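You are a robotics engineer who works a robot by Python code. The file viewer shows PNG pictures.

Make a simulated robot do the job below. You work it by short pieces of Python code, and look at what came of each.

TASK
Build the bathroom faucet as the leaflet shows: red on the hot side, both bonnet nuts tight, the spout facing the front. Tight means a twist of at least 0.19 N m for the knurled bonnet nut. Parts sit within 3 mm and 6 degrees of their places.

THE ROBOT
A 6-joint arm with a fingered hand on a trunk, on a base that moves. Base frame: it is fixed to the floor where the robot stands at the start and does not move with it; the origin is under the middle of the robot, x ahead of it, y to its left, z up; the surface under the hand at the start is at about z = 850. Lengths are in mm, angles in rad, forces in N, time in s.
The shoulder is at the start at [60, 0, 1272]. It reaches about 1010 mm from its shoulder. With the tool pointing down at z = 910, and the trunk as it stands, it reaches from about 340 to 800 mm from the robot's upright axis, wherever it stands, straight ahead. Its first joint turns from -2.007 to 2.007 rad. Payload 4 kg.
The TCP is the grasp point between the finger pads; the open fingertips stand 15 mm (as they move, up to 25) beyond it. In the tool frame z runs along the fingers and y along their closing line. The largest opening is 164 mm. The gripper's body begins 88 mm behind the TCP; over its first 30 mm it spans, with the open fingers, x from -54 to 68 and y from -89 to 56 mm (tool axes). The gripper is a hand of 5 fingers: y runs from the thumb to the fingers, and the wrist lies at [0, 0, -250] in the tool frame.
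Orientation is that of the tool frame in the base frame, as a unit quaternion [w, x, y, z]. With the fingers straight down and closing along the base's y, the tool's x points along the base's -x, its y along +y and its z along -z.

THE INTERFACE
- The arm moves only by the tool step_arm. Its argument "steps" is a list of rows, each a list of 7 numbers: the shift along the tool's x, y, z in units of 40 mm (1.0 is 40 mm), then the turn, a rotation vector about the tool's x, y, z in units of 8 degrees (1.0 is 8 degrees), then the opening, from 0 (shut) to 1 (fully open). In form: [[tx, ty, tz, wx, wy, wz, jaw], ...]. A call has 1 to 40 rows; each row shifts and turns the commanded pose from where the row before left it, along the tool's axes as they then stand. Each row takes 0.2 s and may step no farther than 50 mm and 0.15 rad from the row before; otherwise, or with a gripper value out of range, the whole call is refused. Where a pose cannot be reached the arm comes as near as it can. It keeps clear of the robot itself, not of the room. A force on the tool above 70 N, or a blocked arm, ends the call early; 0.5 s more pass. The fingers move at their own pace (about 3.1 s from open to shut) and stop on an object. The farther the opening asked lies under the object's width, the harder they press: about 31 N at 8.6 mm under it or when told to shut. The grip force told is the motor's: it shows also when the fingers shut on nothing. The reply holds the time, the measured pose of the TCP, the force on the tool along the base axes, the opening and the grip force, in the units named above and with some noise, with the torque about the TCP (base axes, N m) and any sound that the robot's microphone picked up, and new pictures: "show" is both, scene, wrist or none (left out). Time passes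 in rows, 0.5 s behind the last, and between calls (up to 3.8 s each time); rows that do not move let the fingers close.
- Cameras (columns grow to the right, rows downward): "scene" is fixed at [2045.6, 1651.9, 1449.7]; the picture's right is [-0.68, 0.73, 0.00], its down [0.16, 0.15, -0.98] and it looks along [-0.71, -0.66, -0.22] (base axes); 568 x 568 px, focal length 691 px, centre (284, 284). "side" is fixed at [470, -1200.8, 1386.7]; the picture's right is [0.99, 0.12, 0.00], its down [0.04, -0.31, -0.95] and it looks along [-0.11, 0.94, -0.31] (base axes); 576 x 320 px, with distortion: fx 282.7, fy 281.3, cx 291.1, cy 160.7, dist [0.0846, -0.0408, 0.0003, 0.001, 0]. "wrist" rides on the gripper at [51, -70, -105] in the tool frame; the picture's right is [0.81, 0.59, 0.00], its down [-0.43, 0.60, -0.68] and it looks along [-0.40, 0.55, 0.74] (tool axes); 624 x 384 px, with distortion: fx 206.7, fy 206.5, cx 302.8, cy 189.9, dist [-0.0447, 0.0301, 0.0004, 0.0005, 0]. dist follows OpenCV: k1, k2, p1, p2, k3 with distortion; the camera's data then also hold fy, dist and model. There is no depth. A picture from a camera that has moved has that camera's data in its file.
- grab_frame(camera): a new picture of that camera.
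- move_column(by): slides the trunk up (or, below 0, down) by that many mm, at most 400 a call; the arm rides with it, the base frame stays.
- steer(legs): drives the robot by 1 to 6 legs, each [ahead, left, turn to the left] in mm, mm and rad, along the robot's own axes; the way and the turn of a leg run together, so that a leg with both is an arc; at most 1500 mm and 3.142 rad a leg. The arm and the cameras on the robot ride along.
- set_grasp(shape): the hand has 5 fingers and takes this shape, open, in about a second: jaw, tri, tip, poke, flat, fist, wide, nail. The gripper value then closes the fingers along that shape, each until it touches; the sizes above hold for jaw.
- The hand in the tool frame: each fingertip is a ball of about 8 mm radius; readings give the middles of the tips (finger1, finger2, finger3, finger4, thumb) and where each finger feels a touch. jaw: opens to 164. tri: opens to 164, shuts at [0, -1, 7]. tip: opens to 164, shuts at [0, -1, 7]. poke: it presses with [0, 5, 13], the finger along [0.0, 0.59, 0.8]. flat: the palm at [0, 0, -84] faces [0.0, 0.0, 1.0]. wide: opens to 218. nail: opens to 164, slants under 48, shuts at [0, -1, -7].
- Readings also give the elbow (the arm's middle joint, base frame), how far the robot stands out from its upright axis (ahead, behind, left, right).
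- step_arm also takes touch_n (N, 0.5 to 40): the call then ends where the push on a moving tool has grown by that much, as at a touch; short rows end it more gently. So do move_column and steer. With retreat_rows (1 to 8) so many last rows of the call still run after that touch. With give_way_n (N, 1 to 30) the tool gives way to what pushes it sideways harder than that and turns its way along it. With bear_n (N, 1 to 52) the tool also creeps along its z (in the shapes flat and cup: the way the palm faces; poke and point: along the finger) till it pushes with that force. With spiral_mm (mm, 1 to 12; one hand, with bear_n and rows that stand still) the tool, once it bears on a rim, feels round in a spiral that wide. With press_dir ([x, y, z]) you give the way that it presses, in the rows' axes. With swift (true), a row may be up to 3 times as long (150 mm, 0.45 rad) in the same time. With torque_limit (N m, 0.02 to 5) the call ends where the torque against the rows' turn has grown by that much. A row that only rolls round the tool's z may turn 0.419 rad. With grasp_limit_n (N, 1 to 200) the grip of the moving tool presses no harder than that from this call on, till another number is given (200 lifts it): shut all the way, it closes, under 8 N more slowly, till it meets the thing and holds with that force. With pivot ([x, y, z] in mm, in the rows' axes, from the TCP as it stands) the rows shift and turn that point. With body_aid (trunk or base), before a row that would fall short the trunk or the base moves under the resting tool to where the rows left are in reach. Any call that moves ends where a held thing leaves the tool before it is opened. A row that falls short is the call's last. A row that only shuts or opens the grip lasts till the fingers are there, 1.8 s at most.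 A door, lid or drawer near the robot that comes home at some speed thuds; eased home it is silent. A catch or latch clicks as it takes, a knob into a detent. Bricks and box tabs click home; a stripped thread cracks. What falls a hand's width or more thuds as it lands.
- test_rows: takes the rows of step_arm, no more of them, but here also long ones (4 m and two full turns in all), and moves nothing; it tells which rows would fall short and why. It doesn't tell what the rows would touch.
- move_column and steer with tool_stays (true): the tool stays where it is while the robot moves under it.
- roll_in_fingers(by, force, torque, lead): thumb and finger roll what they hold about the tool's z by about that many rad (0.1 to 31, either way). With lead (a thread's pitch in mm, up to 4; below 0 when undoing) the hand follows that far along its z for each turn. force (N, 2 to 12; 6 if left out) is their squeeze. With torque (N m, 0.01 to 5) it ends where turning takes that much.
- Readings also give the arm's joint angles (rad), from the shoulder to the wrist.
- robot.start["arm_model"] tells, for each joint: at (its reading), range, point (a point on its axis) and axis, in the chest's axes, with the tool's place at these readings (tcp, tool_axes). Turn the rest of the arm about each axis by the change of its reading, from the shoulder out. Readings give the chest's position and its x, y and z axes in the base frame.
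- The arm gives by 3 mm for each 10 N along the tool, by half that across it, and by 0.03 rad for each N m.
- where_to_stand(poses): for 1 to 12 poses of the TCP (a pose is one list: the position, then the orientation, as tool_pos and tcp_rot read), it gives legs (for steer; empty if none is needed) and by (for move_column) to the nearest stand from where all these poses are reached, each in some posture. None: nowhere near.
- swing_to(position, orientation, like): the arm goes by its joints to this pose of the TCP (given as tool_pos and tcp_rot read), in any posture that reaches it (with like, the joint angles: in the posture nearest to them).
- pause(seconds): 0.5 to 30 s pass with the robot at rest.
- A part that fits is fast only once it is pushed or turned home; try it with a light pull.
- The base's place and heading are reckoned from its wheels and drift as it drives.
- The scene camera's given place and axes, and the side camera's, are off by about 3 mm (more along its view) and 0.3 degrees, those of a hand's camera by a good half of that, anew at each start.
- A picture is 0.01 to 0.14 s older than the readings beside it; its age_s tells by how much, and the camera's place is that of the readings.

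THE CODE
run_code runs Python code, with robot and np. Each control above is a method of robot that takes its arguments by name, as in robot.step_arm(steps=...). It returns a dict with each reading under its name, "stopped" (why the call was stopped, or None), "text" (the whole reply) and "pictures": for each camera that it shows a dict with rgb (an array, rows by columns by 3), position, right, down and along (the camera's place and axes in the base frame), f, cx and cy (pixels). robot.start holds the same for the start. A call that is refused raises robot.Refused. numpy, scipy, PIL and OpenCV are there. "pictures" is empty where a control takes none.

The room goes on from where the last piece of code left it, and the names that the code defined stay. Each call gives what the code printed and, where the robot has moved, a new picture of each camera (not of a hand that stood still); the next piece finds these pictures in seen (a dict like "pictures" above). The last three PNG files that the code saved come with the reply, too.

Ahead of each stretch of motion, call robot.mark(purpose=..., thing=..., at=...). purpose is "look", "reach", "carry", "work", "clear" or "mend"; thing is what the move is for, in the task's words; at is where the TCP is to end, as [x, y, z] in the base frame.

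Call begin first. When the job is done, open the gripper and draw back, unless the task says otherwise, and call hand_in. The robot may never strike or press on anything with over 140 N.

Request:
begin()

```text
The code runs in /workdir/runs/start0.
t: 0.0
tool_pos: [508.2, -96.3, 1140.7]
tcp_rot: [-0.001, 0.0, 1.0, 0.0]
wrist_force: [-0.7, 0.5, 0.5]
wrist_torque: [0.02, 0.02, 0.0]
grip_width: 163.8
finger_force: 0.0
shape: jaw
fingertips: [[84.7, -27.2, 6.4], [53.8, 72.2, 7.1], [-52.7, 73.1, 6.6], [-84.7, -28.1, 6.8], [-0.4, -89.9, 6.3]]
joint angles: [0.211, 0.22, 0.0, 2.007, 0.0, 0.915, -1.782]
elbow: [173.1, -24.8, 1608.7]
trunk travel left (down, up): [-800.0, 190.0]
robot x, y, heading: [0.8, 0.1, -0.0]
stands out: [607.0, 308.0, 308.0, 308.0]
chest position: [1.2, 1.4, 1272.2]
chest axes: [[1.0, 0.0, -0.0011], [0.0, 1.0, -0.0005], [0.0011, 0.0005, 1.0]]
at 0 s; pictures: scene, wrist, side
```

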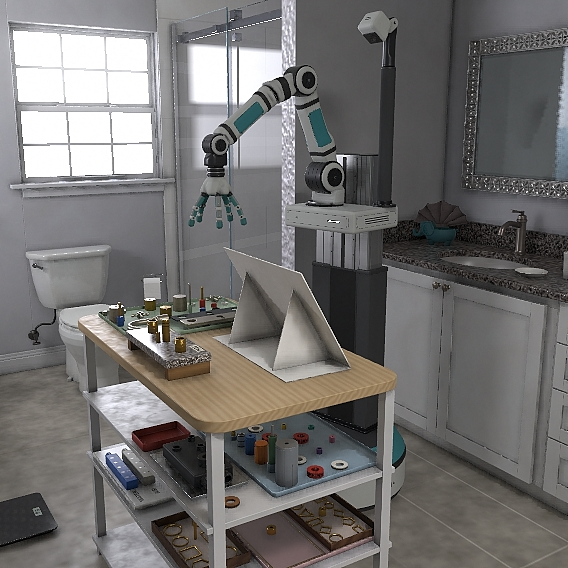

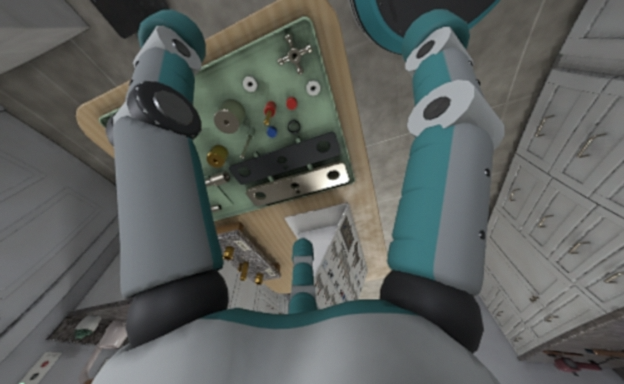

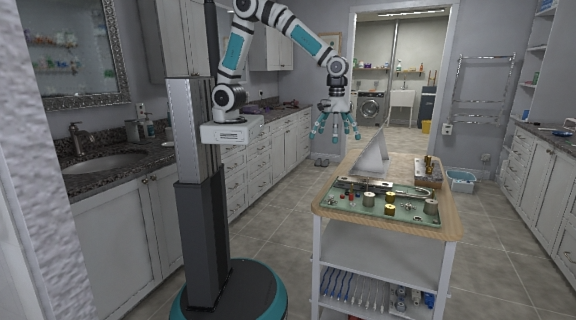

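```python
import numpy as np, cv2, json
from PIL import Image
print(robot.start.keys())
for k,v in robot.start.items():
    if k not in('pictures','text'): print(k, v)
for k,p in robot.start['pictures'].items():
    print(k,{a:b for a,b in p.items() if a!='rgb'})
P=robot.start['pictures']
def up(img,box,s,name):
    x0,y0,x1,y1=box
    im=cv2.resize(np.array(img)[y0:y1,x0:x1],None,fx=s,fy=s,interpolation=cv2.INTER_CUBIC)
    Image.fromarray(im).save(name)
up(P['scene']['rgb'],(70,230,400,430),4,'a.png')
up(P['wrist']['rgb'],(150,0,400,320),4,'b.png')
up(P['side']['rgb'],(300,110,480,250),6,'c.png')
```

```text
dict_keys(['stopped', 'text', 't', 'tool_pos', 'tcp_rot', 'wrist_force', 'wrist_torque', 'grip_width', 'finger_force', 'shape', 'fingertips', 'joint angles', 'elbow', 'trunk travel left (down, up)', 'robot x, y, heading', 'stands out', 'chest position', 'chest axes', 'pictures', 'arm_model'])
stopped None
t 0.0
tool_pos [508.2, -96.3, 1140.7]
tcp_rot [-0.001, 0.0, 1.0, 0.0]
wrist_force [-0.7, 0.5, 0.5]
wrist_torque [0.02, 0.02, 0.0]
grip_width 163.8
finger_force 0.0
shape jaw
fingertips [[84.7, -27.2, 6.4], [53.8, 72.2, 7.1], [-52.7, 73.1, 6.6], [-84.7, -28.1, 6.8], [-0.4, -89.9, 6.3]]
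joint angles [0.211, 0.22, 0.0, 2.007, 0.0, 0.915, -1.782]
elbow [173.1, -24.8, 1608.7]
trunk travel left (down, up) [-800.0, 190.0]
robot x, y, heading [0.8, 0.1, -0.0]
stands out [607.0, 308.0, 308.0, 308.0]
chest position [1.2, 1.4, 1272.2]
chest axes [[1.0, 0.0, -0.0011], [0.0, 1.0, -0.0005], [0.0011, 0.0005, 1.0]]
arm_model {'at': [0.21153, 0.22026, 0.0, 2.00643, -0.00017, 0.9149, -1.78233], 'range': [[-1.95477, 1.95477], [-0.31416, 2.70526], [0.0, 0.0], [0.03491, 2.56563], [-2.86234, 2.86234], [-1.41372, 1.41372], [-3.00197, 3.00197]], 'point': [[58.7, -0.6, -99.6], [58.6, -0.7, 0.4], [81.1, -5.6, 103.7], [170.7, -25.0, 336.2], [294.2, -51.5, 288.3], [507.4, -97.1, 120.9], [507.5, -97.1, 50.9]], 'axis': [[0.0011, 0.0005, -1.0], [0.21, 0.9777, 0.0007], [0.0, 0.0, 0.0], [0.21, 0.9777, 0.0007], [0.7755, -0.1661, -0.6091], [0.2099, 0.9777, 0.0007], [0.0011, 0.0005, -1.0]], 'slides': [False, False, False, False, False, False, False], 'tcp': [507.7, -97.0, -129.1], 'tool_axes': [[-1.0, 0.0, -0.0011], [0.0, 1.0, 0.0005], [0.0011, 0.0005, -1.0]]}
scene {'position': array([2045.6, 1651.9, 1449.7]), 'right': array([-0.681 ,  0.7323,  0.    ]), 'down': array([ 0.1606,  0.1493, -0.9757]), 'along': array([-0.7145, -0.6644, -0.2193]), 'f': 690.7, 'cx': 284.0, 'cy': 284.0, 'age_s': 0.037}
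wrist {'position': array([ 460.6, -166.8, 1245.7]), 'right': array([-0.8089,  0.5879,  0.0019]), 'down': array([0.4335, 0.5944, 0.6772]), 'along': array([ 0.397 ,  0.5487, -0.7357]), 'f': 206.7, 'cx': 302.8, 'cy': 189.9, 'fy': 206.5, 'dist': array([-0.0447,  0.0301,  0.0004,  0.0005,  0.    ]), 'model': 'radial', 'age_s': 0.046}
side {'position': array([  470. , -1200.8,  1386.7]), 'right': array([0.9931, 0.1173, 0.    ]), 'down': array([ 0.0365, -0.3087, -0.9505]), 'along': array([-0.1115,  0.9439, -0.3108]), 'f': 282.7, 'cx': 291.1, 'cy': 160.7, 'fy': 281.3, 'dist': array([ 0.0846, -0.0408,  0.0003,  0.001 ,  0.    ]), 'model': 'radial', 'age_s': 0.023}
at 0 s; pictures: a.png, b.png, c.png
```

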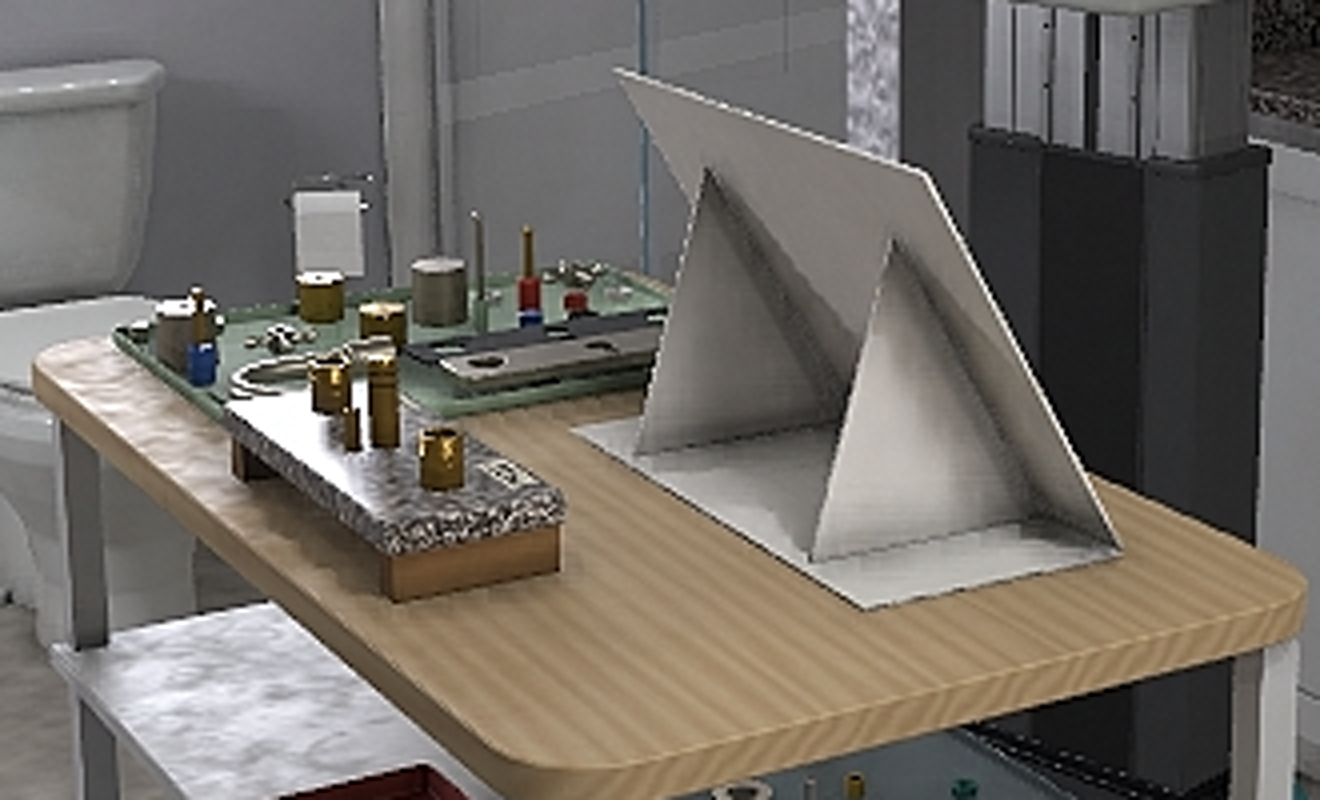

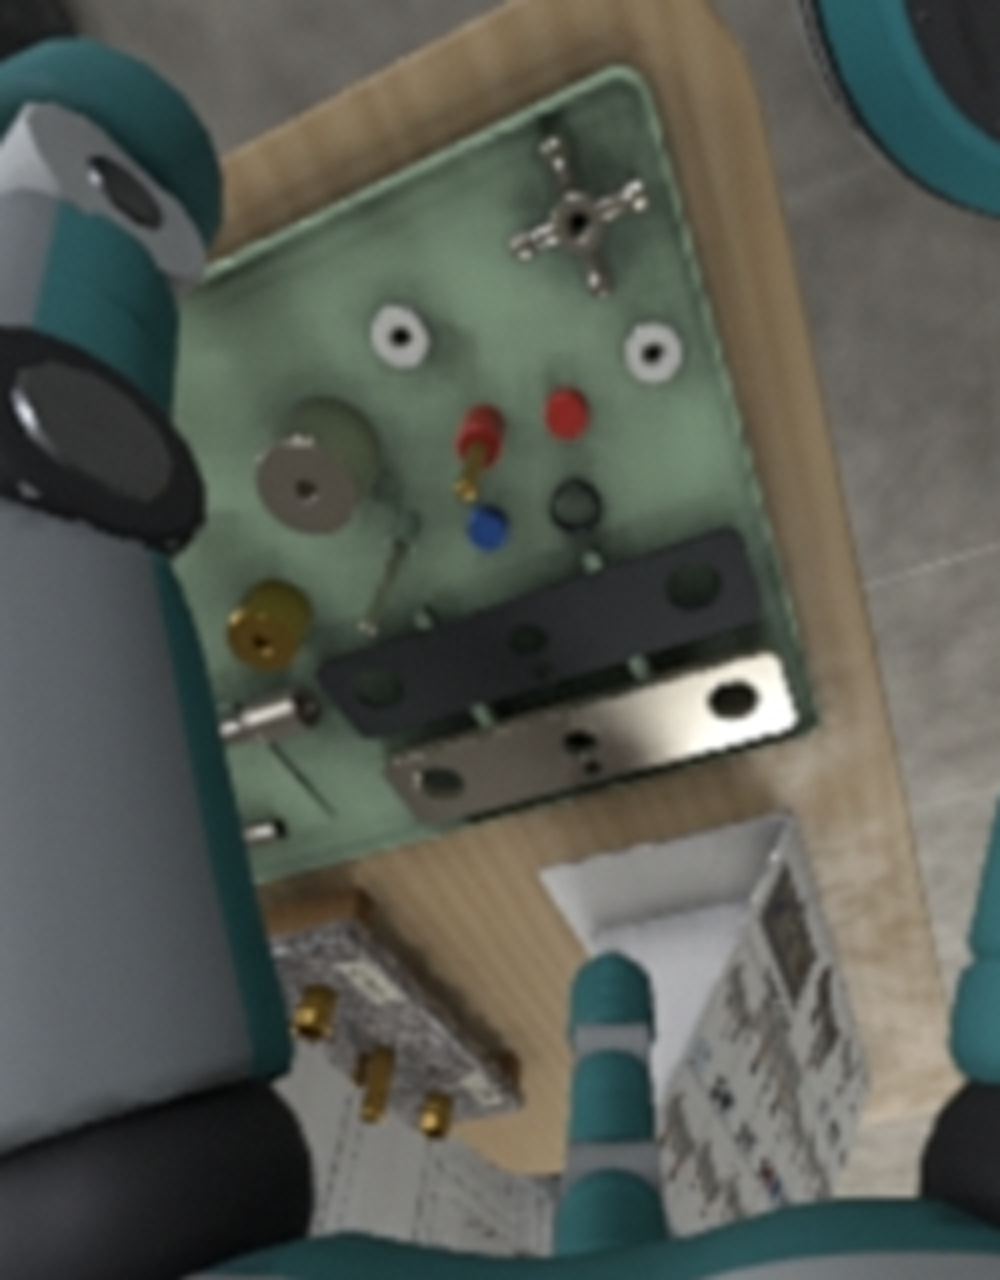

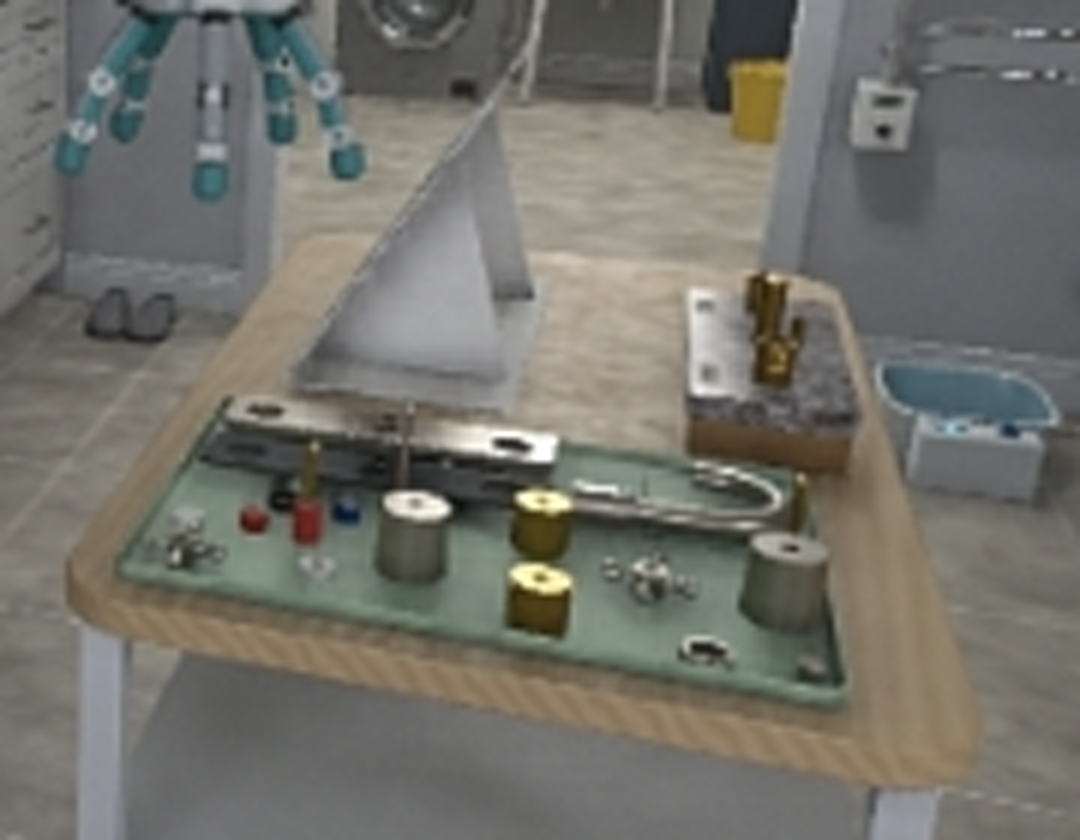

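```python
from scipy.spatial.transform import Rotation as Rot
def ray(c,u,v):
    K=np.array([[c['f'],0,c['cx']],[0,c.get('fy',c['f']),c['cy']],[0,0,1.]])
    d=np.array(c.get('dist',np.zeros(5)),float)
    x,y=cv2.undistortPointsIter(np.array([[[u,v]]],float),K,d,None,None,(3,100,1e-9))[0,0]
    r=np.array(c['right'])*x+np.array(c['down'])*y+np.array(c['along'])
    return np.array(c['position'],float), r/np.linalg.norm(r)
def proj(c,p):
    p=np.atleast_2d(np.array(p,float))-np.array(c['position'])
    q=np.stack([p@np.array(c['right']),p@np.array(c['down']),p@np.array(c['along'])],1)
    x=q[:,0]/q[:,2];y=q[:,1]/q[:,2]
    k1,k2,p1,p2,k3=np.array(c.get('dist',np.zeros(5)),float)
    r2=x*x+y*y;rad=1+k1*r2+k2*r2*r2+k3*r2**3
    xd=x*rad+2*p1*x*y+p2*(r2+2*x*x);yd=y*rad+p1*(r2+2*y*y)+2*p2*x*y
    o=np.stack([c['f']*xd+c['cx'],c.get('fy',c['f'])*yd+c['cy']],1)
    return o if len(o)>1 else o[0]
def onz(c,u,v,z):
    o,d=ray(c,u,v);return o+d*(z-o[2])/d[2]
def tri(obs):
    A=np.zeros((3,3));b=np.zeros(3);rs=[]
    for c,u,v in obs:
        o,d=ray(c,u,v);M=np.eye(3)-np.outer(d,d);A+=M;b+=M@o;rs.append((o,M))
    p=np.linalg.solve(A,b)
    return p.round(1),[round(float(np.linalg.norm(M@(p-o))),1) for o,M in rs]
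S0,W0,D0=P['scene'],P['wrist'],P['side']
sa=lambda x,y:(S0,70+(x+.5)/4-.5,230+(y+.5)/4-.5)
wb=lambda x,y:(W0,150+(x+.5)/4-.5,(y+.5)/4-.5)
sc=lambda x,y:(D0,300+(x+.5)/6-.5,110+(y+.5)/6-.5)
print('leaf top near',tri([sa(615,68),sc(525,55)]))
print('leaf base near back',tri([sa(570,428),sc(512,408),wb(540,872)]))
print('leaf base near front',tri([sc(292,385),wb(792,812)]))
print('leaf base far back',tri([sa(865,608),sc(545,285)]))
print('leaf far front',onz(*sa(1122,552),850))
print('red stem top',tri([sa(527,228),sc(314,442),wb(466,490)]))
print('rod top',tri([sa(476,212),sc(408,405),wb(367,628)]))
print('bell top',tri([sa(438,262),sc(415,503),wb(305,488)]))
print('nut top',tri([sa(382,308),sc(543,498),wb(260,640)]))
print('nut2 top',tri([sa(320,275),sc(540,575)]))
print('valve near',tri([sa(329,365),sc(776,345),wb(310,1020)]))
print('valve far',tri([sa(441,432),sc(762,275),wb(433,1125)]))
print('centre',tri([sa(383,357),sc(772,280),wb(372,1110)]))
print('red cap',tri([sa(574,295),sc(254,512),wb(566,415)]))
for n,(x,y) in dict(tr1=(630,65),tr2=(818,722)).items(): print(n,onz(*wb(x,y),860))
for n,(x,y) in dict(tr1=(120,570),tr2=(845,690),tr3=(810,470),tr4=(225,400)).items(): print(n,onz(*sc(x,y),860))
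```

```text
leaf top near (array([ 779.5,  251.7, 1139.2]), [7.5, 7.5])
leaf base near back (array([778.5, 183.1, 858.4]), [3.5, 3.2, 2.6])
leaf base near front (array([604.6, 242. , 849. ]), [2.0, 2.0])
leaf base far back (array([888. , 579.1, 851. ]), [2.6, 2.6])
leaf far front [694.43933827 627.81772368 850.        ]
red stem top (array([589.7, -84.9, 932.7]), [5.1, 4.0, 1.4])
rod top (array([652.7, -72.4, 958.6]), [4.4, 3.8, 0.9])
bell top (array([ 654.5, -121.8,  908.3]), [4.8, 4.6, 0.9])
nut top (array([745.7, -79.1, 895.5]), [3.9, 3.5, 0.8])
nut2 top (array([ 718.8, -197.9,  896.7]), [4.6, 4.6])
valve near (array([959.9, 144.6, 935.8]), [3.1, 4.0, 2.8])
valve far (array([1007.4,  324.2,  938. ]), [3.7, 4.1, 4.1])
centre (array([982.3, 234.5, 963. ]), [3.5, 3.4, 2.2])
red cap (array([554. , -68.8, 870.6]), [5.5, 3.9, 2.3])
tr1 [ 463.00462138 -151.83032174  860.        ]
tr2 [548.59657639 168.34953681 860.        ]
tr1 [ 462.9800933  -158.35264021  860.        ]
tr2 [ 882.67429822 -255.64523047  860.        ]
tr3 [976.93984731  77.54303467 860.        ]
tr4 [544.78224782 170.97125879 860.        ]
at 0 s; pictures: none, as the robot has not moved
```

```python
def onplane(c,u,v,p0,n):
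    o,d=ray(c,u,v);return o+d*((np.array(p0)-o)@n)/(d@n)
# cart corners
for n,(x,y) in dict(a=(35,365),b=(480,755),b2=(640,765),c=(1305,580),e1=(250,565),e2=(950,670)).items(): print('scene',n,onz(*sa(x,y),850).round())
for n,(x,y) in dict(a=(70,570),a2=(120,620),b=(900,780),b2=(980,730),c=(835,290),d=(300,240)).items(): print('side',n,onz(*sc(x,y),850).round())
for n,(x,y) in dict(e1=(750,80),e2=(940,1000),e3=(230,150),e4=(520,5)).items(): print('wrist',n,onz(*wb(x,y),850).round())
print('scale',[onz(S0,*p,20).round() for p in [(40,493),(57,527),(0,545),(0,502)]])
print('toilet',[onz(S0,*p,0).round() for p in [(70,385),(90,392),(65,375)]], onz(S0,100,318,420))
print('wall',[onz(S0,*p,0).round() for p in [(0,375),(60,363)]])
print('tub',[onz(D0,*p,0).round() for p in [(452,192),(472,193)]])
print('cab right',[onz(D0,*p,0).round() for p in [(507,197),(575,275)]])
print('cab left',[onz(D0,*p,0).round() for p in [(100,318),(230,225),(305,160)]])
vv=np.array([0.26,0.966,0]);
print('leaf top',onplane(*sa(615,68),[604.6,242,849],vv),onplane(*sa(925,172),[694,628,850],vv))
up(S0['rgb'],(0,200,300,568),3,'a.png')
up(D0['rgb'],(150,80,576,320),3,'b.png')
```

```text
scene a [ 934. -280.  850.]
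scene b [1180.  574.  850.]
scene b2 [1131.  646.  850.]
scene c [658. 743. 850.]
scene e1 [1091.  238.  850.]
scene e2 [921. 678. 850.]
side a [ 429. -143.  850.]
side a2 [ 464. -210.  850.]
side b [ 884. -331.  850.]
side b2 [ 949. -273.  850.]
side c [1175.  592.  850.]
side d [650. 724. 850.]
wrist e1 [ 429. -122.  850.]
wrist e2 [608. 538. 850.]
wrist e3 [ 604. -223.  850.]
wrist e4 [ 485. -188.  850.]
scale [array([ 864., -787.,   20.]), array([ 942., -515.,   20.]), array([1137., -559.,   20.]), array([1005., -838.,   20.])]
toilet [array([  123., -1830.,     0.]), array([  104., -1649.,     0.]), array([   56., -2003.,     0.])] [   22.71529657 -1630.34872987   420.        ]
wall [array([  323., -2290.,     0.]), array([  -37., -2225.,     0.])]
tub [array([1958., 2067.,    0.]), array([2167., 2068.,    0.])]
cab right [array([2489., 2005.,    0.]), array([2215.,  710.,    0.])]
cab left [array([-776.,  -18.,    0.]), array([-363., 1035.,    0.]), array([ 188., 3072.,    0.])]
leaf top [ 742.59959243  204.85725255 1122.6752966 ] [ 842.64634544  587.99166686 1116.5252349 ]
at 0 s; pictures: a.png, b.png
```

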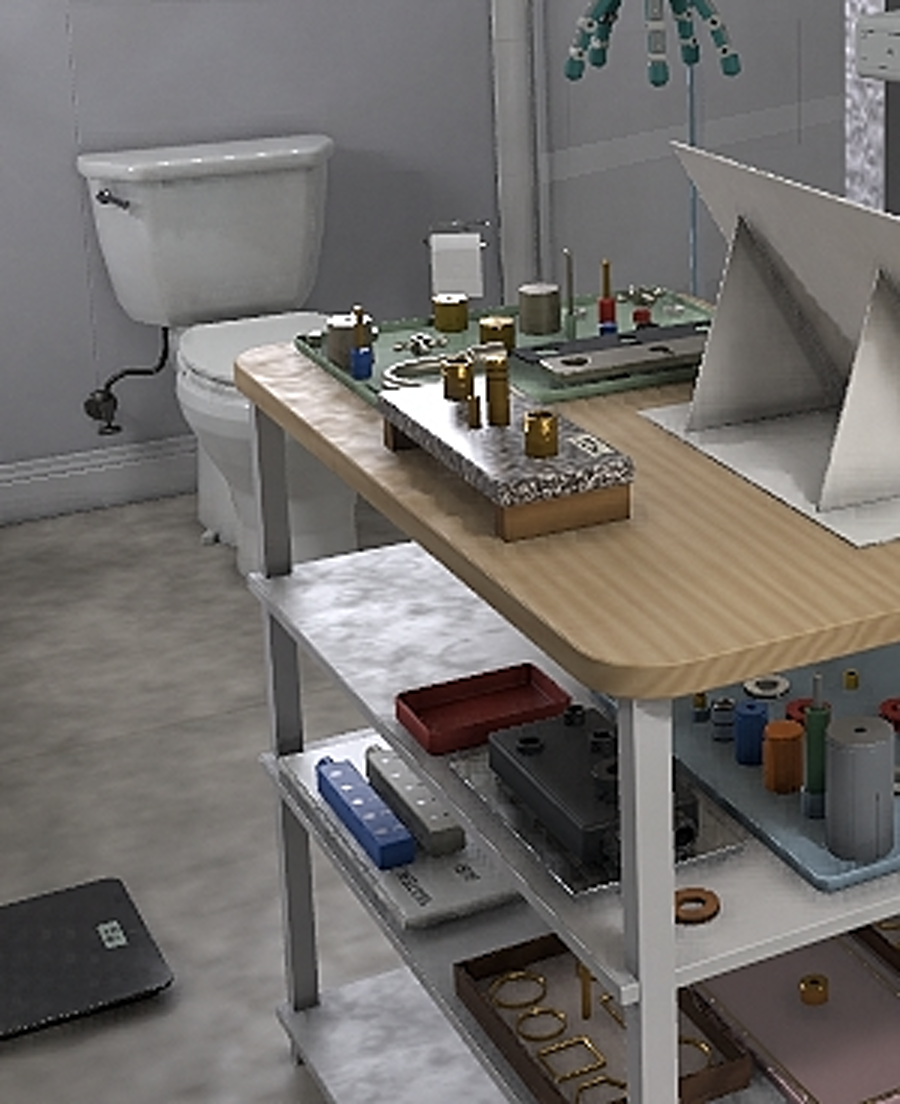

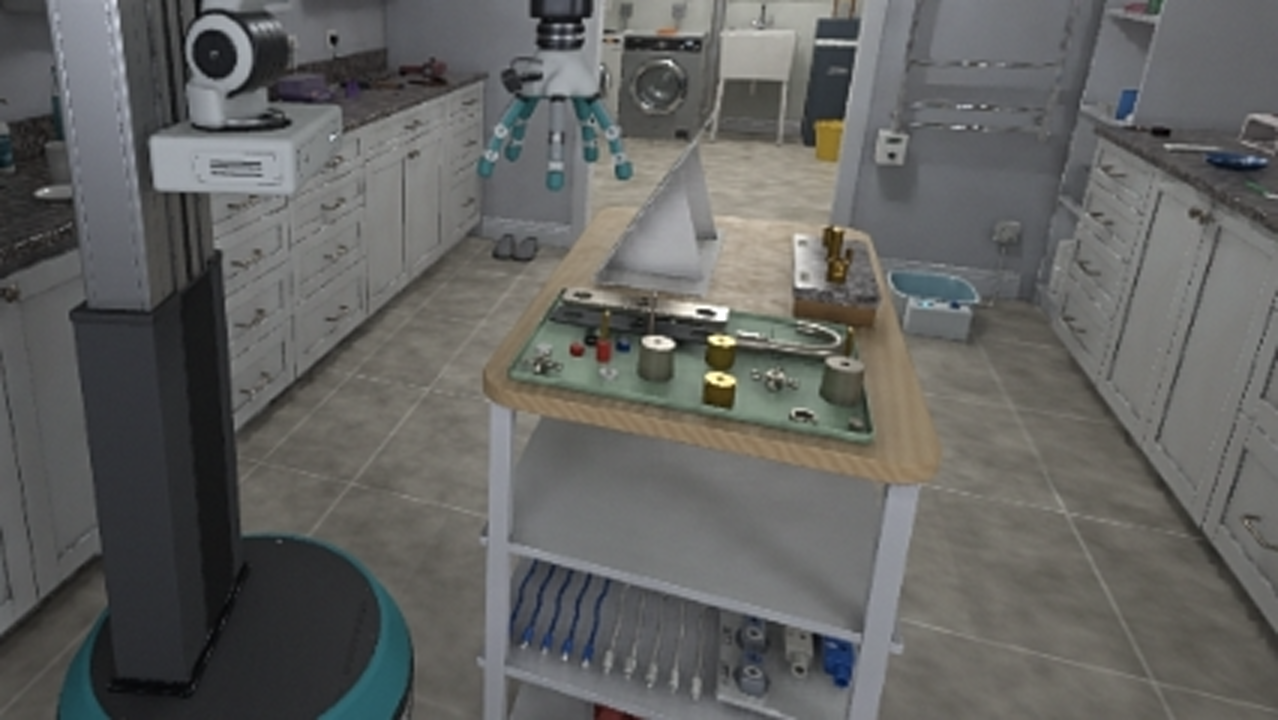

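```python
from scipy.spatial.transform import Slerp
def q2R(q): return Rot.from_quat([q[1],q[2],q[3],q[0]])
def R2q(R): 
    x=R.as_quat();return [float(x[3]),float(x[0]),float(x[1]),float(x[2])]
class St: pass
G=St(); G.p=np.array(robot.start['tool_pos'],float); G.R=q2R(robot.start['tcp_rot']); G.j=1.0; G.last=robot.start; G.pics={}; G.log=[]
RD=Rot.from_matrix(np.diag([-1.,1,-1]))
def down(yaw): return Rot.from_euler('z',yaw,degrees=True)*RD
def brief(r):
    ks=['t','stopped','tool_pos','wrist_force','wrist_torque','grip_width','finger_force']
    print({k:r.get(k) for k in ks})
    R=q2R(r['tcp_rot']);print('   yaw/tilt',(R*RD.inv()).as_euler('ZYX',degrees=True).round(1),'joints',r.get('joint angles'))
    for k in r:
        if k not in robot.start and k not in ks: print('   ',k,':',r[k])
def note(r,quiet=False):
    G.last=r;G.log.append({k:v for k,v in r.items() if k!='pictures'})
    if not quiet: brief(r)
    return r
def sync():
    G.p=np.array(G.last['tool_pos'],float);G.R=q2R(G.last['tcp_rot'])
def rows_from(poses,p=None,R=None):
    p=G.p.copy() if p is None else p;R=G.R if R is None else R;rows=[]
    for (p1,R1,j) in poses:
        t=R.inv().apply(np.array(p1,float)-p)/40;w=(R.inv()*R1).as_rotvec()/np.radians(8)
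        rows.append([float(x) for x in list(t)+list(w)+[min(1,max(0,j))]]);p=np.array(p1,float);R=R1
    return rows
def path(wps,v=40,w=0.13,blend=30,ease=True):
    # wps: list of (p,R,jaw); smooth path from the commanded pose
    ps=[G.p.copy()]+[np.array(x[0],float) for x in wps];Rs=[G.R]+[x[1] for x in wps];js=[G.j]+[x[2] for x in wps]
    vs=[x[3] if len(x)>3 else v for x in wps]
    seg=[max(np.linalg.norm(ps[i+1]-ps[i])/vs[i],(Rs[i].inv()*Rs[i+1]).magnitude()/w,1e-3) for i in range(len(wps))]
    T=np.concatenate([[0],np.cumsum(seg)]);sl=Slerp(T,Rot.concatenate(Rs))
    n=int(np.ceil(T[-1]-1e-6))
    if ease and n>=3:
        wt=np.ones(n+1);wt[0]=wt[-1]=0.5
    else: wt=np.ones(max(n,1))
    ts=np.minimum(np.cumsum(wt)/wt.sum()*T[-1],T[-1])
    out=[(np.array([np.interp(t,T,[q[k] for q in ps]) for k in range(3)]),sl(t),float(np.interp(t,T,js))) for t in ts]
    return out
def run(poses,show='none',quiet=False,**kw):
    for i in range(0,len(poses),40):
        ch=poses[i:i+40]
        r=robot.step_arm(steps=rows_from(ch),show=show if i+40>=len(poses) else 'none',**kw)
        G.p,G.R,G.j=np.array(ch[-1][0],float),ch[-1][1],ch[-1][2]
        note(r,quiet)
        if r['stopped']: sync();break
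    return r
def go(wps,v=40,w=0.13,hold=0,**kw):
    ps=path(wps,v,w);ps+= [ps[-1]]*hold
    return run(ps,**kw)
def test(wps,v=40):
    ps=path(wps,v);print(robot.test_rows(steps=rows_from(ps[:40]))['text'])
CAMP=np.array([51,-70,-105.])
Rc_t=np.array([q2R(robot.start['tcp_rot']).inv().apply(W0[k]) for k in('right','down','along')]);CAMP=q2R(robot.start['tcp_rot']).inv().apply(W0['position']-G.p)
print(Rc_t,CAMP)
robot.mark(purpose='look',thing='leaflet',at=[600,450,1100])
r=note(robot.set_grasp(shape='nail'))
print(r['text'])
```

```text
[[ 8.08902182e-01  5.87900000e-01 -2.82197818e-04]
 [-4.32144734e-01  5.94400000e-01 -6.78065645e-01]
 [-3.98470605e-01  5.48700000e-01  7.34904529e-01]] [  47.80990459  -70.5        -104.9045901 ]
{'t': 0.9, 'stopped': None, 'tool_pos': [510.5, -95.9, 1141.0], 'wrist_force': [-0.8, -0.4, -0.6], 'wrist_torque': [0.0, 0.01, -0.02], 'grip_width': 163.8, 'finger_force': 0.1}
   yaw/tilt [-0.   0.1 -0.1] joints [0.211, 0.222, 0.0, 2.004, -0.002, 0.916, -1.782]
t: 0.9
tool_pos: [510.5, -95.9, 1141.0]
tcp_rot: [-0.001, 0.0, 1.0, -0.001]
wrist_force: [-0.8, -0.4, -0.6]
wrist_torque: [0.0, 0.01, -0.02]
grip_width: 163.8
finger_force: 0.1
shape: nail
fingertips: [[110.6, -36.4, -10.5], [53.8, 72.2, 7.1], [-52.7, 73.1, 6.6], [-110.8, -35.6, -10.3], [-0.4, -89.9, 6.3]]
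joint angles: [0.211, 0.222, 0.0, 2.004, -0.002, 0.916, -1.782]
elbow: [173.1, -24.8, 1608.7]
trunk travel left (down, up): [-800.0, 190.0]
robot x, y, heading: [0.8, 0.1, -0.0]
stands out: [635.0, 308.0, 308.0, 308.0]
chest position: [1.2, 1.4, 1272.2]
chest axes: [[1.0, 0.0, -0.0011], [0.0, 1.0, -0.0005], [0.0011, 0.0005, 1.0]]
at 1 s; pictures: scene, wrist, side
```

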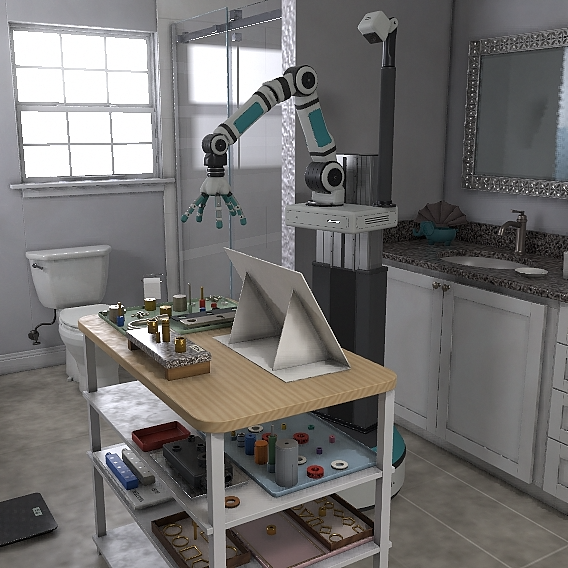

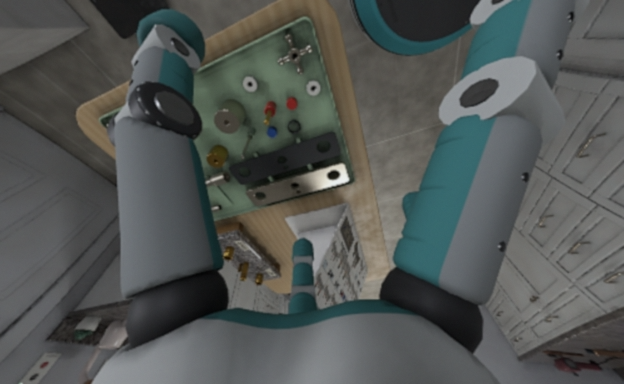

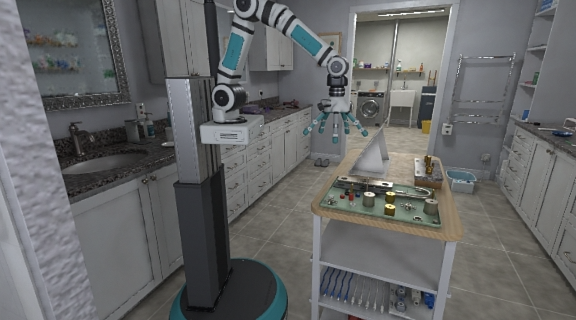

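```python
U=np.array([0.969,-0.247,0]);V=np.array([0.247,0.969,0]);Z=np.array([0,0,1.])
def campose(cpos,az,pitch):
    a=np.radians(az);pt=np.radians(pitch)
    al=np.array([np.cos(a)*np.cos(pt),np.sin(a)*np.cos(pt),-np.sin(pt)])
    rt=np.array([-np.sin(a),np.cos(a),0]);dn=np.cross(al,rt)
    M=np.stack([rt,dn,al],1)@Rc_t
    R=Rot.from_matrix(M);return cpos-R.apply(CAMP),R
LC=np.array([721,416,985.]);LN=np.array([-0.85,0.217,0.48])
cp=LC+LN*265+Z*15
p,R=campose(cp,-14.3,14)
print(p,(R*RD.inv()).as_euler('ZYX',degrees=True))
for t in r['fingertips']:
    q=p+R.apply(t);print(q.round(),round((q-LC)@LN))
test([(p,R,1)])
```

```text
[ 621.19290392  444.35850633 1086.26627599] [-73.03253303 -18.84214765  27.97993044]
[ 556.  531. 1043.] 193
[ 668.  521. 1095.] 121
[ 698.  425. 1130.] 91
[ 618.  331. 1115.] 132
[ 553.  407. 1041.] 168
every row is in reach
fingertips at the last pose, as now bent (base frame): [[557.0, 531.0, 1044.0], [669.0, 521.0, 1097.0], [699.0, 425.0, 1132.0], [618.0, 330.0, 1116.0], [554.0, 407.0, 1042.0]]
at 1 s; pictures: scene, wrist, side
```

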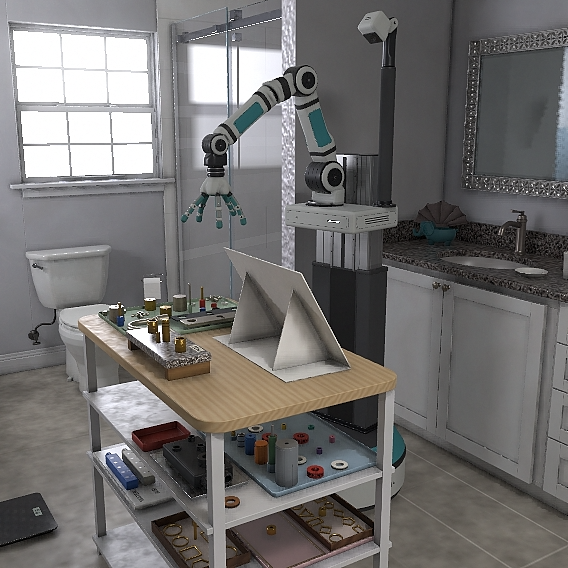

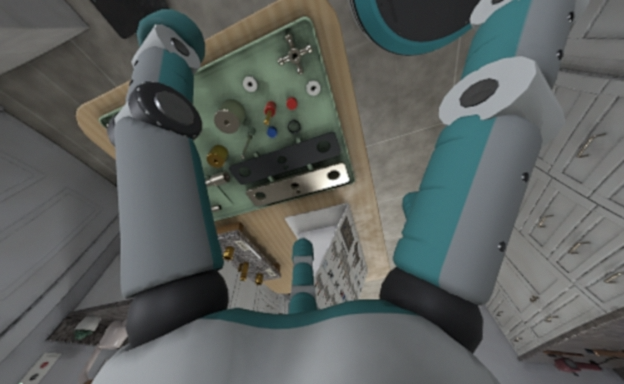

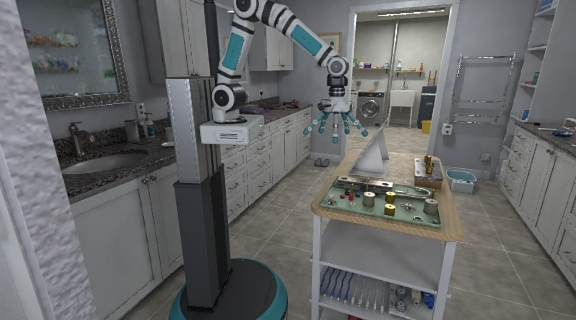

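```python
def shot(name,n=4,cam='wrist'):
    fr=[robot.grab_frame(camera=cam) for _ in range(n)]
    cs=[f['pictures'][cam] for f in fr];c=dict(cs[-1])
    c['rgbf']=np.mean([x['rgb'].astype(np.float32) for x in cs],0);c['rgb']=c['rgbf'].round().astype(np.uint8)
    c['position']=np.mean([x['position'] for x in cs],0)
    for k in('right','down','along'): c[k]=np.mean([x[k] for x in cs],0)
    c['tp']=np.array(G.last['tool_pos']);c['tR']=q2R(G.last['tcp_rot'])
    G.pics[name]=c;return c
def rect(c,o,ex,ey,w,h,s,name=None,sharp=0):
    # picture of the plane o + a*ex + b*ey, a in 0..w (right), b in 0..h (down), s px per mm
    a,b=np.meshgrid((np.arange(int(w*s))+.5)/s,(np.arange(int(h*s))+.5)/s)
    pts=np.array(o,float)+a[...,None]*np.array(ex)+b[...,None]*np.array(ey)
    uv=proj(c,pts.reshape(-1,3)).reshape(a.shape+(2,)).astype(np.float32)
    src=c.get('rgbf',c['rgb']).astype(np.float32)
    if sharp: src=src+sharp*(src-cv2.GaussianBlur(src,(0,0),1.0))
    im=np.clip(cv2.remap(src,uv[...,0],uv[...,1],cv2.INTER_CUBIC),0,255).astype(np.uint8)
    if name: Image.fromarray(im).save(name)
    return im
ps=path([(p,R,1)],v=42)
robot.mark(purpose='look',thing='leaflet',at=p.tolist())
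r=run(ps[:4]);c=shot('way1');Image.fromarray(cv2.resize(c['rgb'],None,fx=2,fy=2,interpolation=cv2.INTER_CUBIC)).save('b.png')
r=run(ps[4:]);c=shot('leaf1',6)
LD=np.array([-0.48*0.969,0.48*0.247,-0.877])
rect(c,LC+V*220-LD*170,-V,LD,440,340,3,'a.png',1.5)
```

```text
{'t': 2.4, 'stopped': None, 'tool_pos': [539.6, 40.8, 1128.0], 'wrist_force': [-0.2, 0.2, -0.2], 'wrist_torque': [0.0, -0.01, 0.03], 'grip_width': 163.9, 'finger_force': 0.0}
   yaw/tilt [-16.8  -7.8   4. ] joints [-0.073, 0.204, 0.0, 2.075, 0.026, 0.71, -1.229]
    joints allow a turn about the tool's z of : [4.189, -1.745]
{'t': 5.7, 'stopped': None, 'tool_pos': [621.3, 446.3, 1086.9], 'wrist_force': [-0.6, 0.0, 0.2], 'wrist_torque': [-0.01, -0.03, 0.02], 'grip_width': 163.9, 'finger_force': 0.0}
   yaw/tilt [-73.  -19.2  28.2] joints [-0.841, 0.805, 0.0, 1.351, -0.726, 0.829, 0.918]
    joints allow a turn about the tool's z of : [2.094, -3.84]
at 6 s; pictures: scene, wrist, side, b.png, a.png
```

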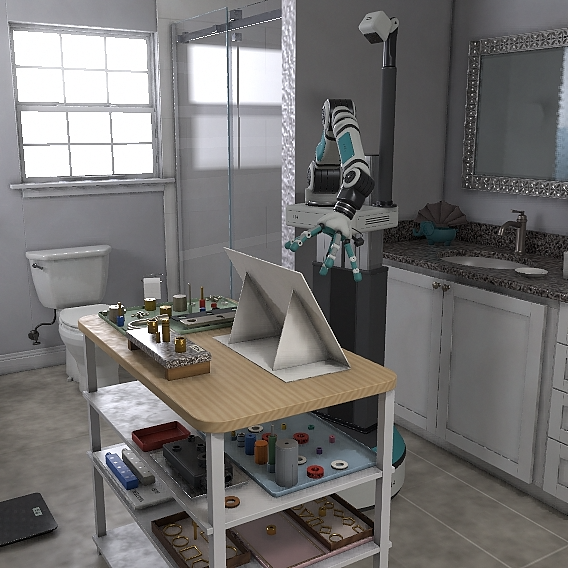

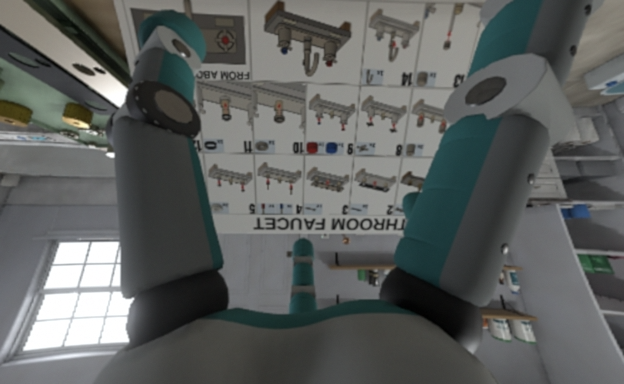

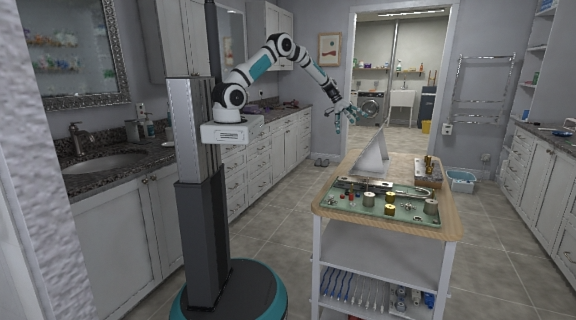

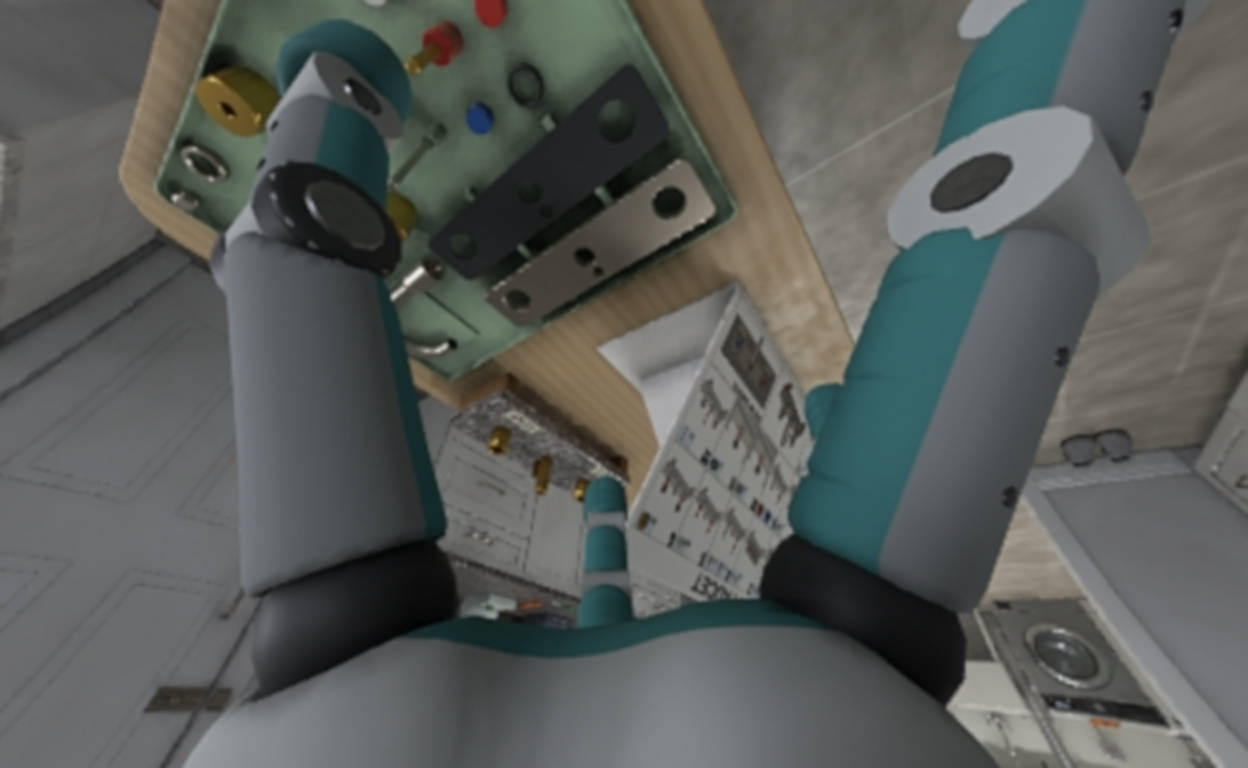

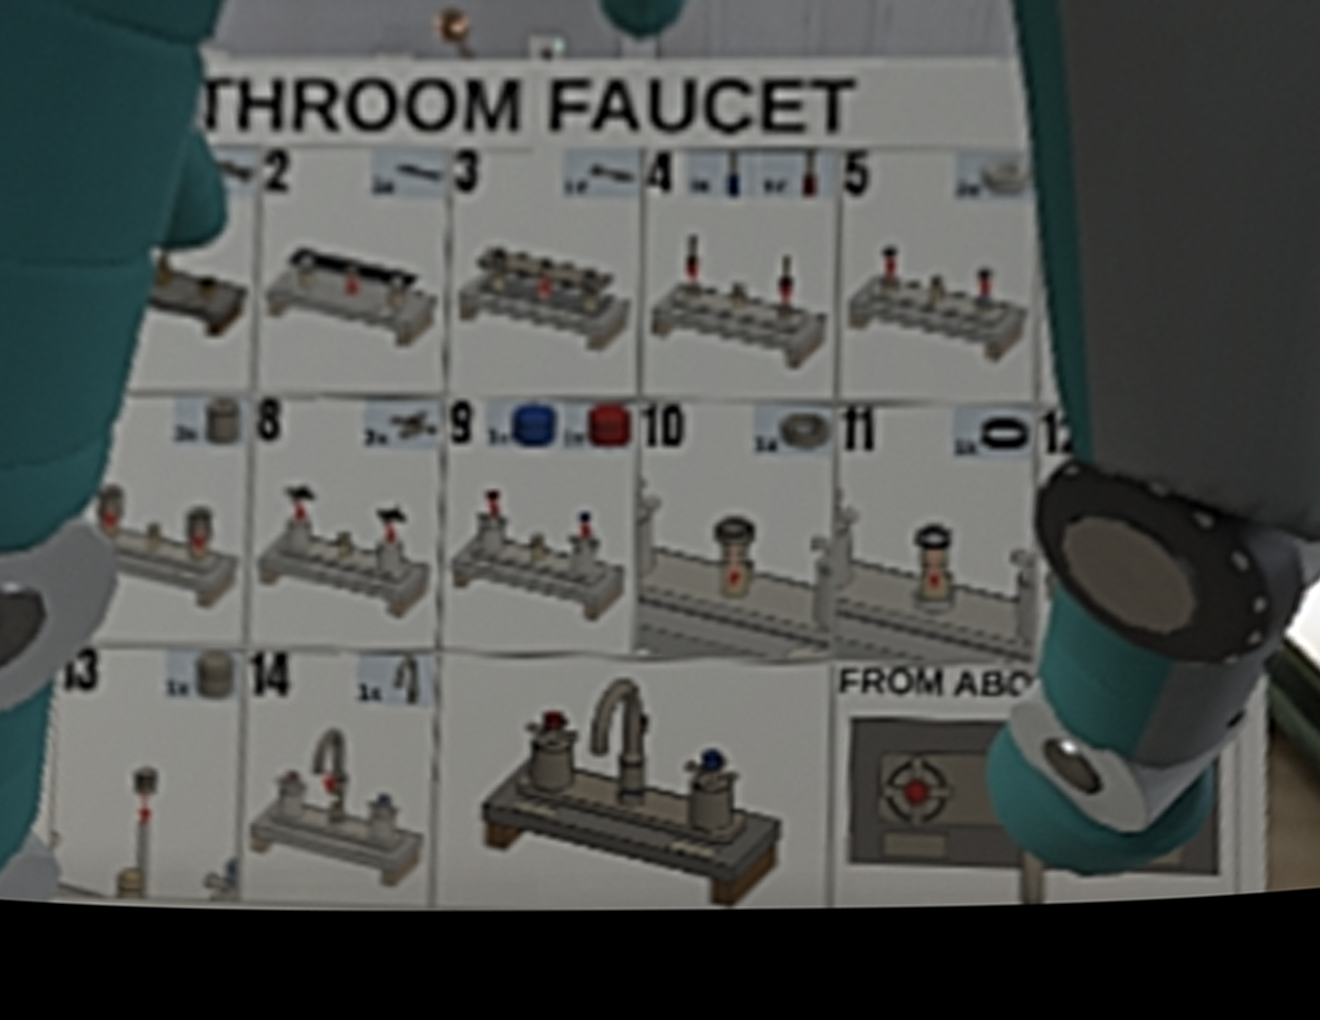

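```python
cp=LC+LN*235-V*95
p,R=campose(cp,-14.3,24)
print(p,(R*RD.inv()).as_euler('ZYX',degrees=True))
for t in G.last['fingertips']:
    q=p+R.apply(t);print(q.round(),round((q-LC)@LN))
robot.mark(purpose='look',thing='leaflet',at=p.tolist())
r=go([(p,R,1)],v=35);c=shot('leaf2',8)
rect(c,LC+V*120-LD*170,-V,LD,340,350,3.5,'a.png',1.5)
```

```text
[ 614.44460101  348.03234216 1035.1300276 ] [-70.5834878  -13.4593852   19.20125346]
[ 543.  438. 1007.] 167
[ 662.  425. 1039.] 78
[ 697.  327. 1065.] 39
[ 615.  232. 1060.] 86
[ 539.  312. 1001.] 140
{'t': 7.0, 'stopped': None, 'tool_pos': [613.4, 347.7, 1035.4], 'wrist_force': [-0.7, 0.4, 0.5], 'wrist_torque': [0.03, -0.02, -0.01], 'grip_width': 163.9, 'finger_force': 0.1}
   yaw/tilt [-70.6 -13.5  19.2] joints [-0.681, 0.723, 0.0, 1.588, -0.548, 0.651, 0.714]
    joints allow a turn about the tool's z of : [2.269, -3.665]
at 7 s; pictures: scene, wrist, side, a.png
```

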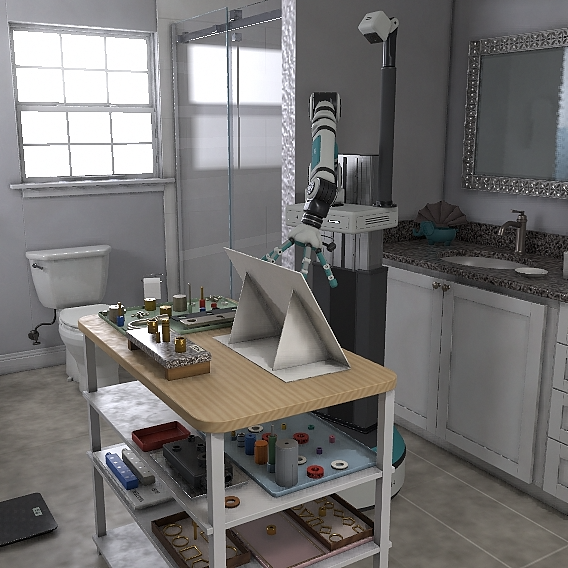

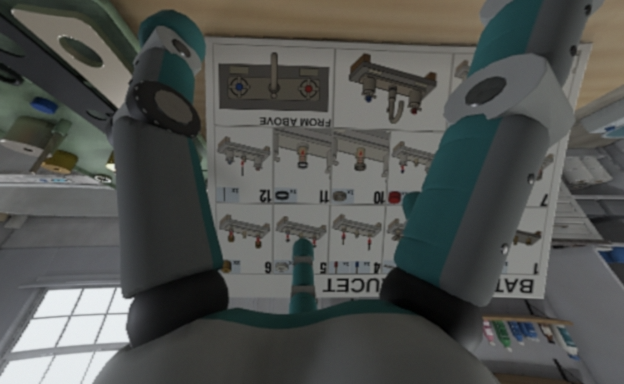

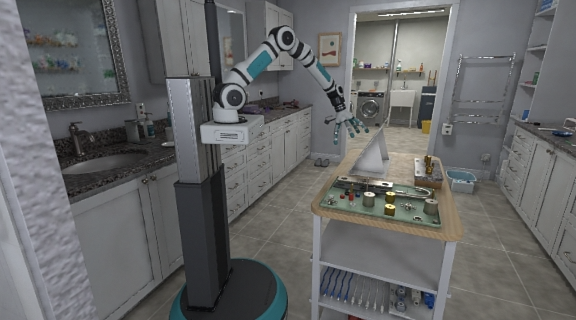

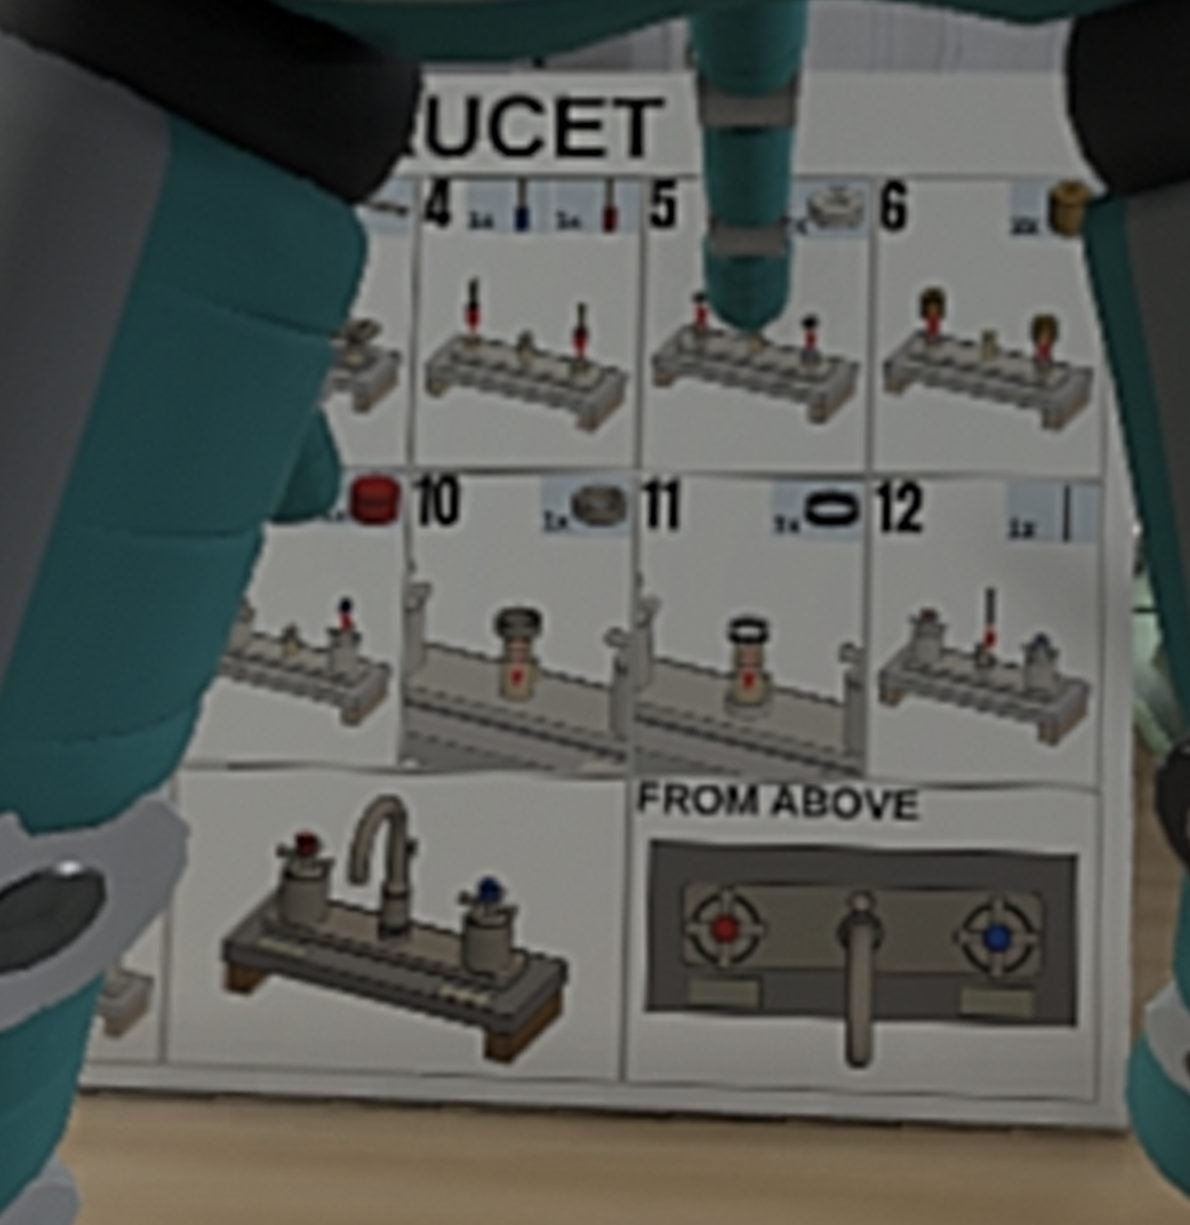

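```python
def enh(im,lo=None,hi=None,g=1.0):
    im=im.astype(np.float32);lo=np.percentile(im,0.5) if lo is None else lo;hi=np.percentile(im,99.5) if hi is None else hi
    return (np.clip((im-lo)/(hi-lo),0,1)**g*255).astype(np.uint8)
c=G.pics['leaf2']
im=rect(c,LC+V*80+LD*45,-V,LD,280,110,5.5,None,2.0);Image.fromarray(enh(im)).save('a.png')
c=G.pics['leaf1']
im=rect(c,LC+V*205-LD*125,-V,LD,340,255,4.2,None,2.0);Image.fromarray(enh(im)).save('b.png')
O=np.array([463,-155,0.])
def uvz(p): p=np.array(p,float)-O;return np.array([p@U,p@V,p[2]]).round(1)
def xyz(u,v,z): return O+u*U+v*V+z*Z
im=rect(W0,xyz(-40,400,858),U,-V,540,440,2.4,'c.png',1.0)
```

```text
at 7 s; pictures: a.png, b.png, c.png
```

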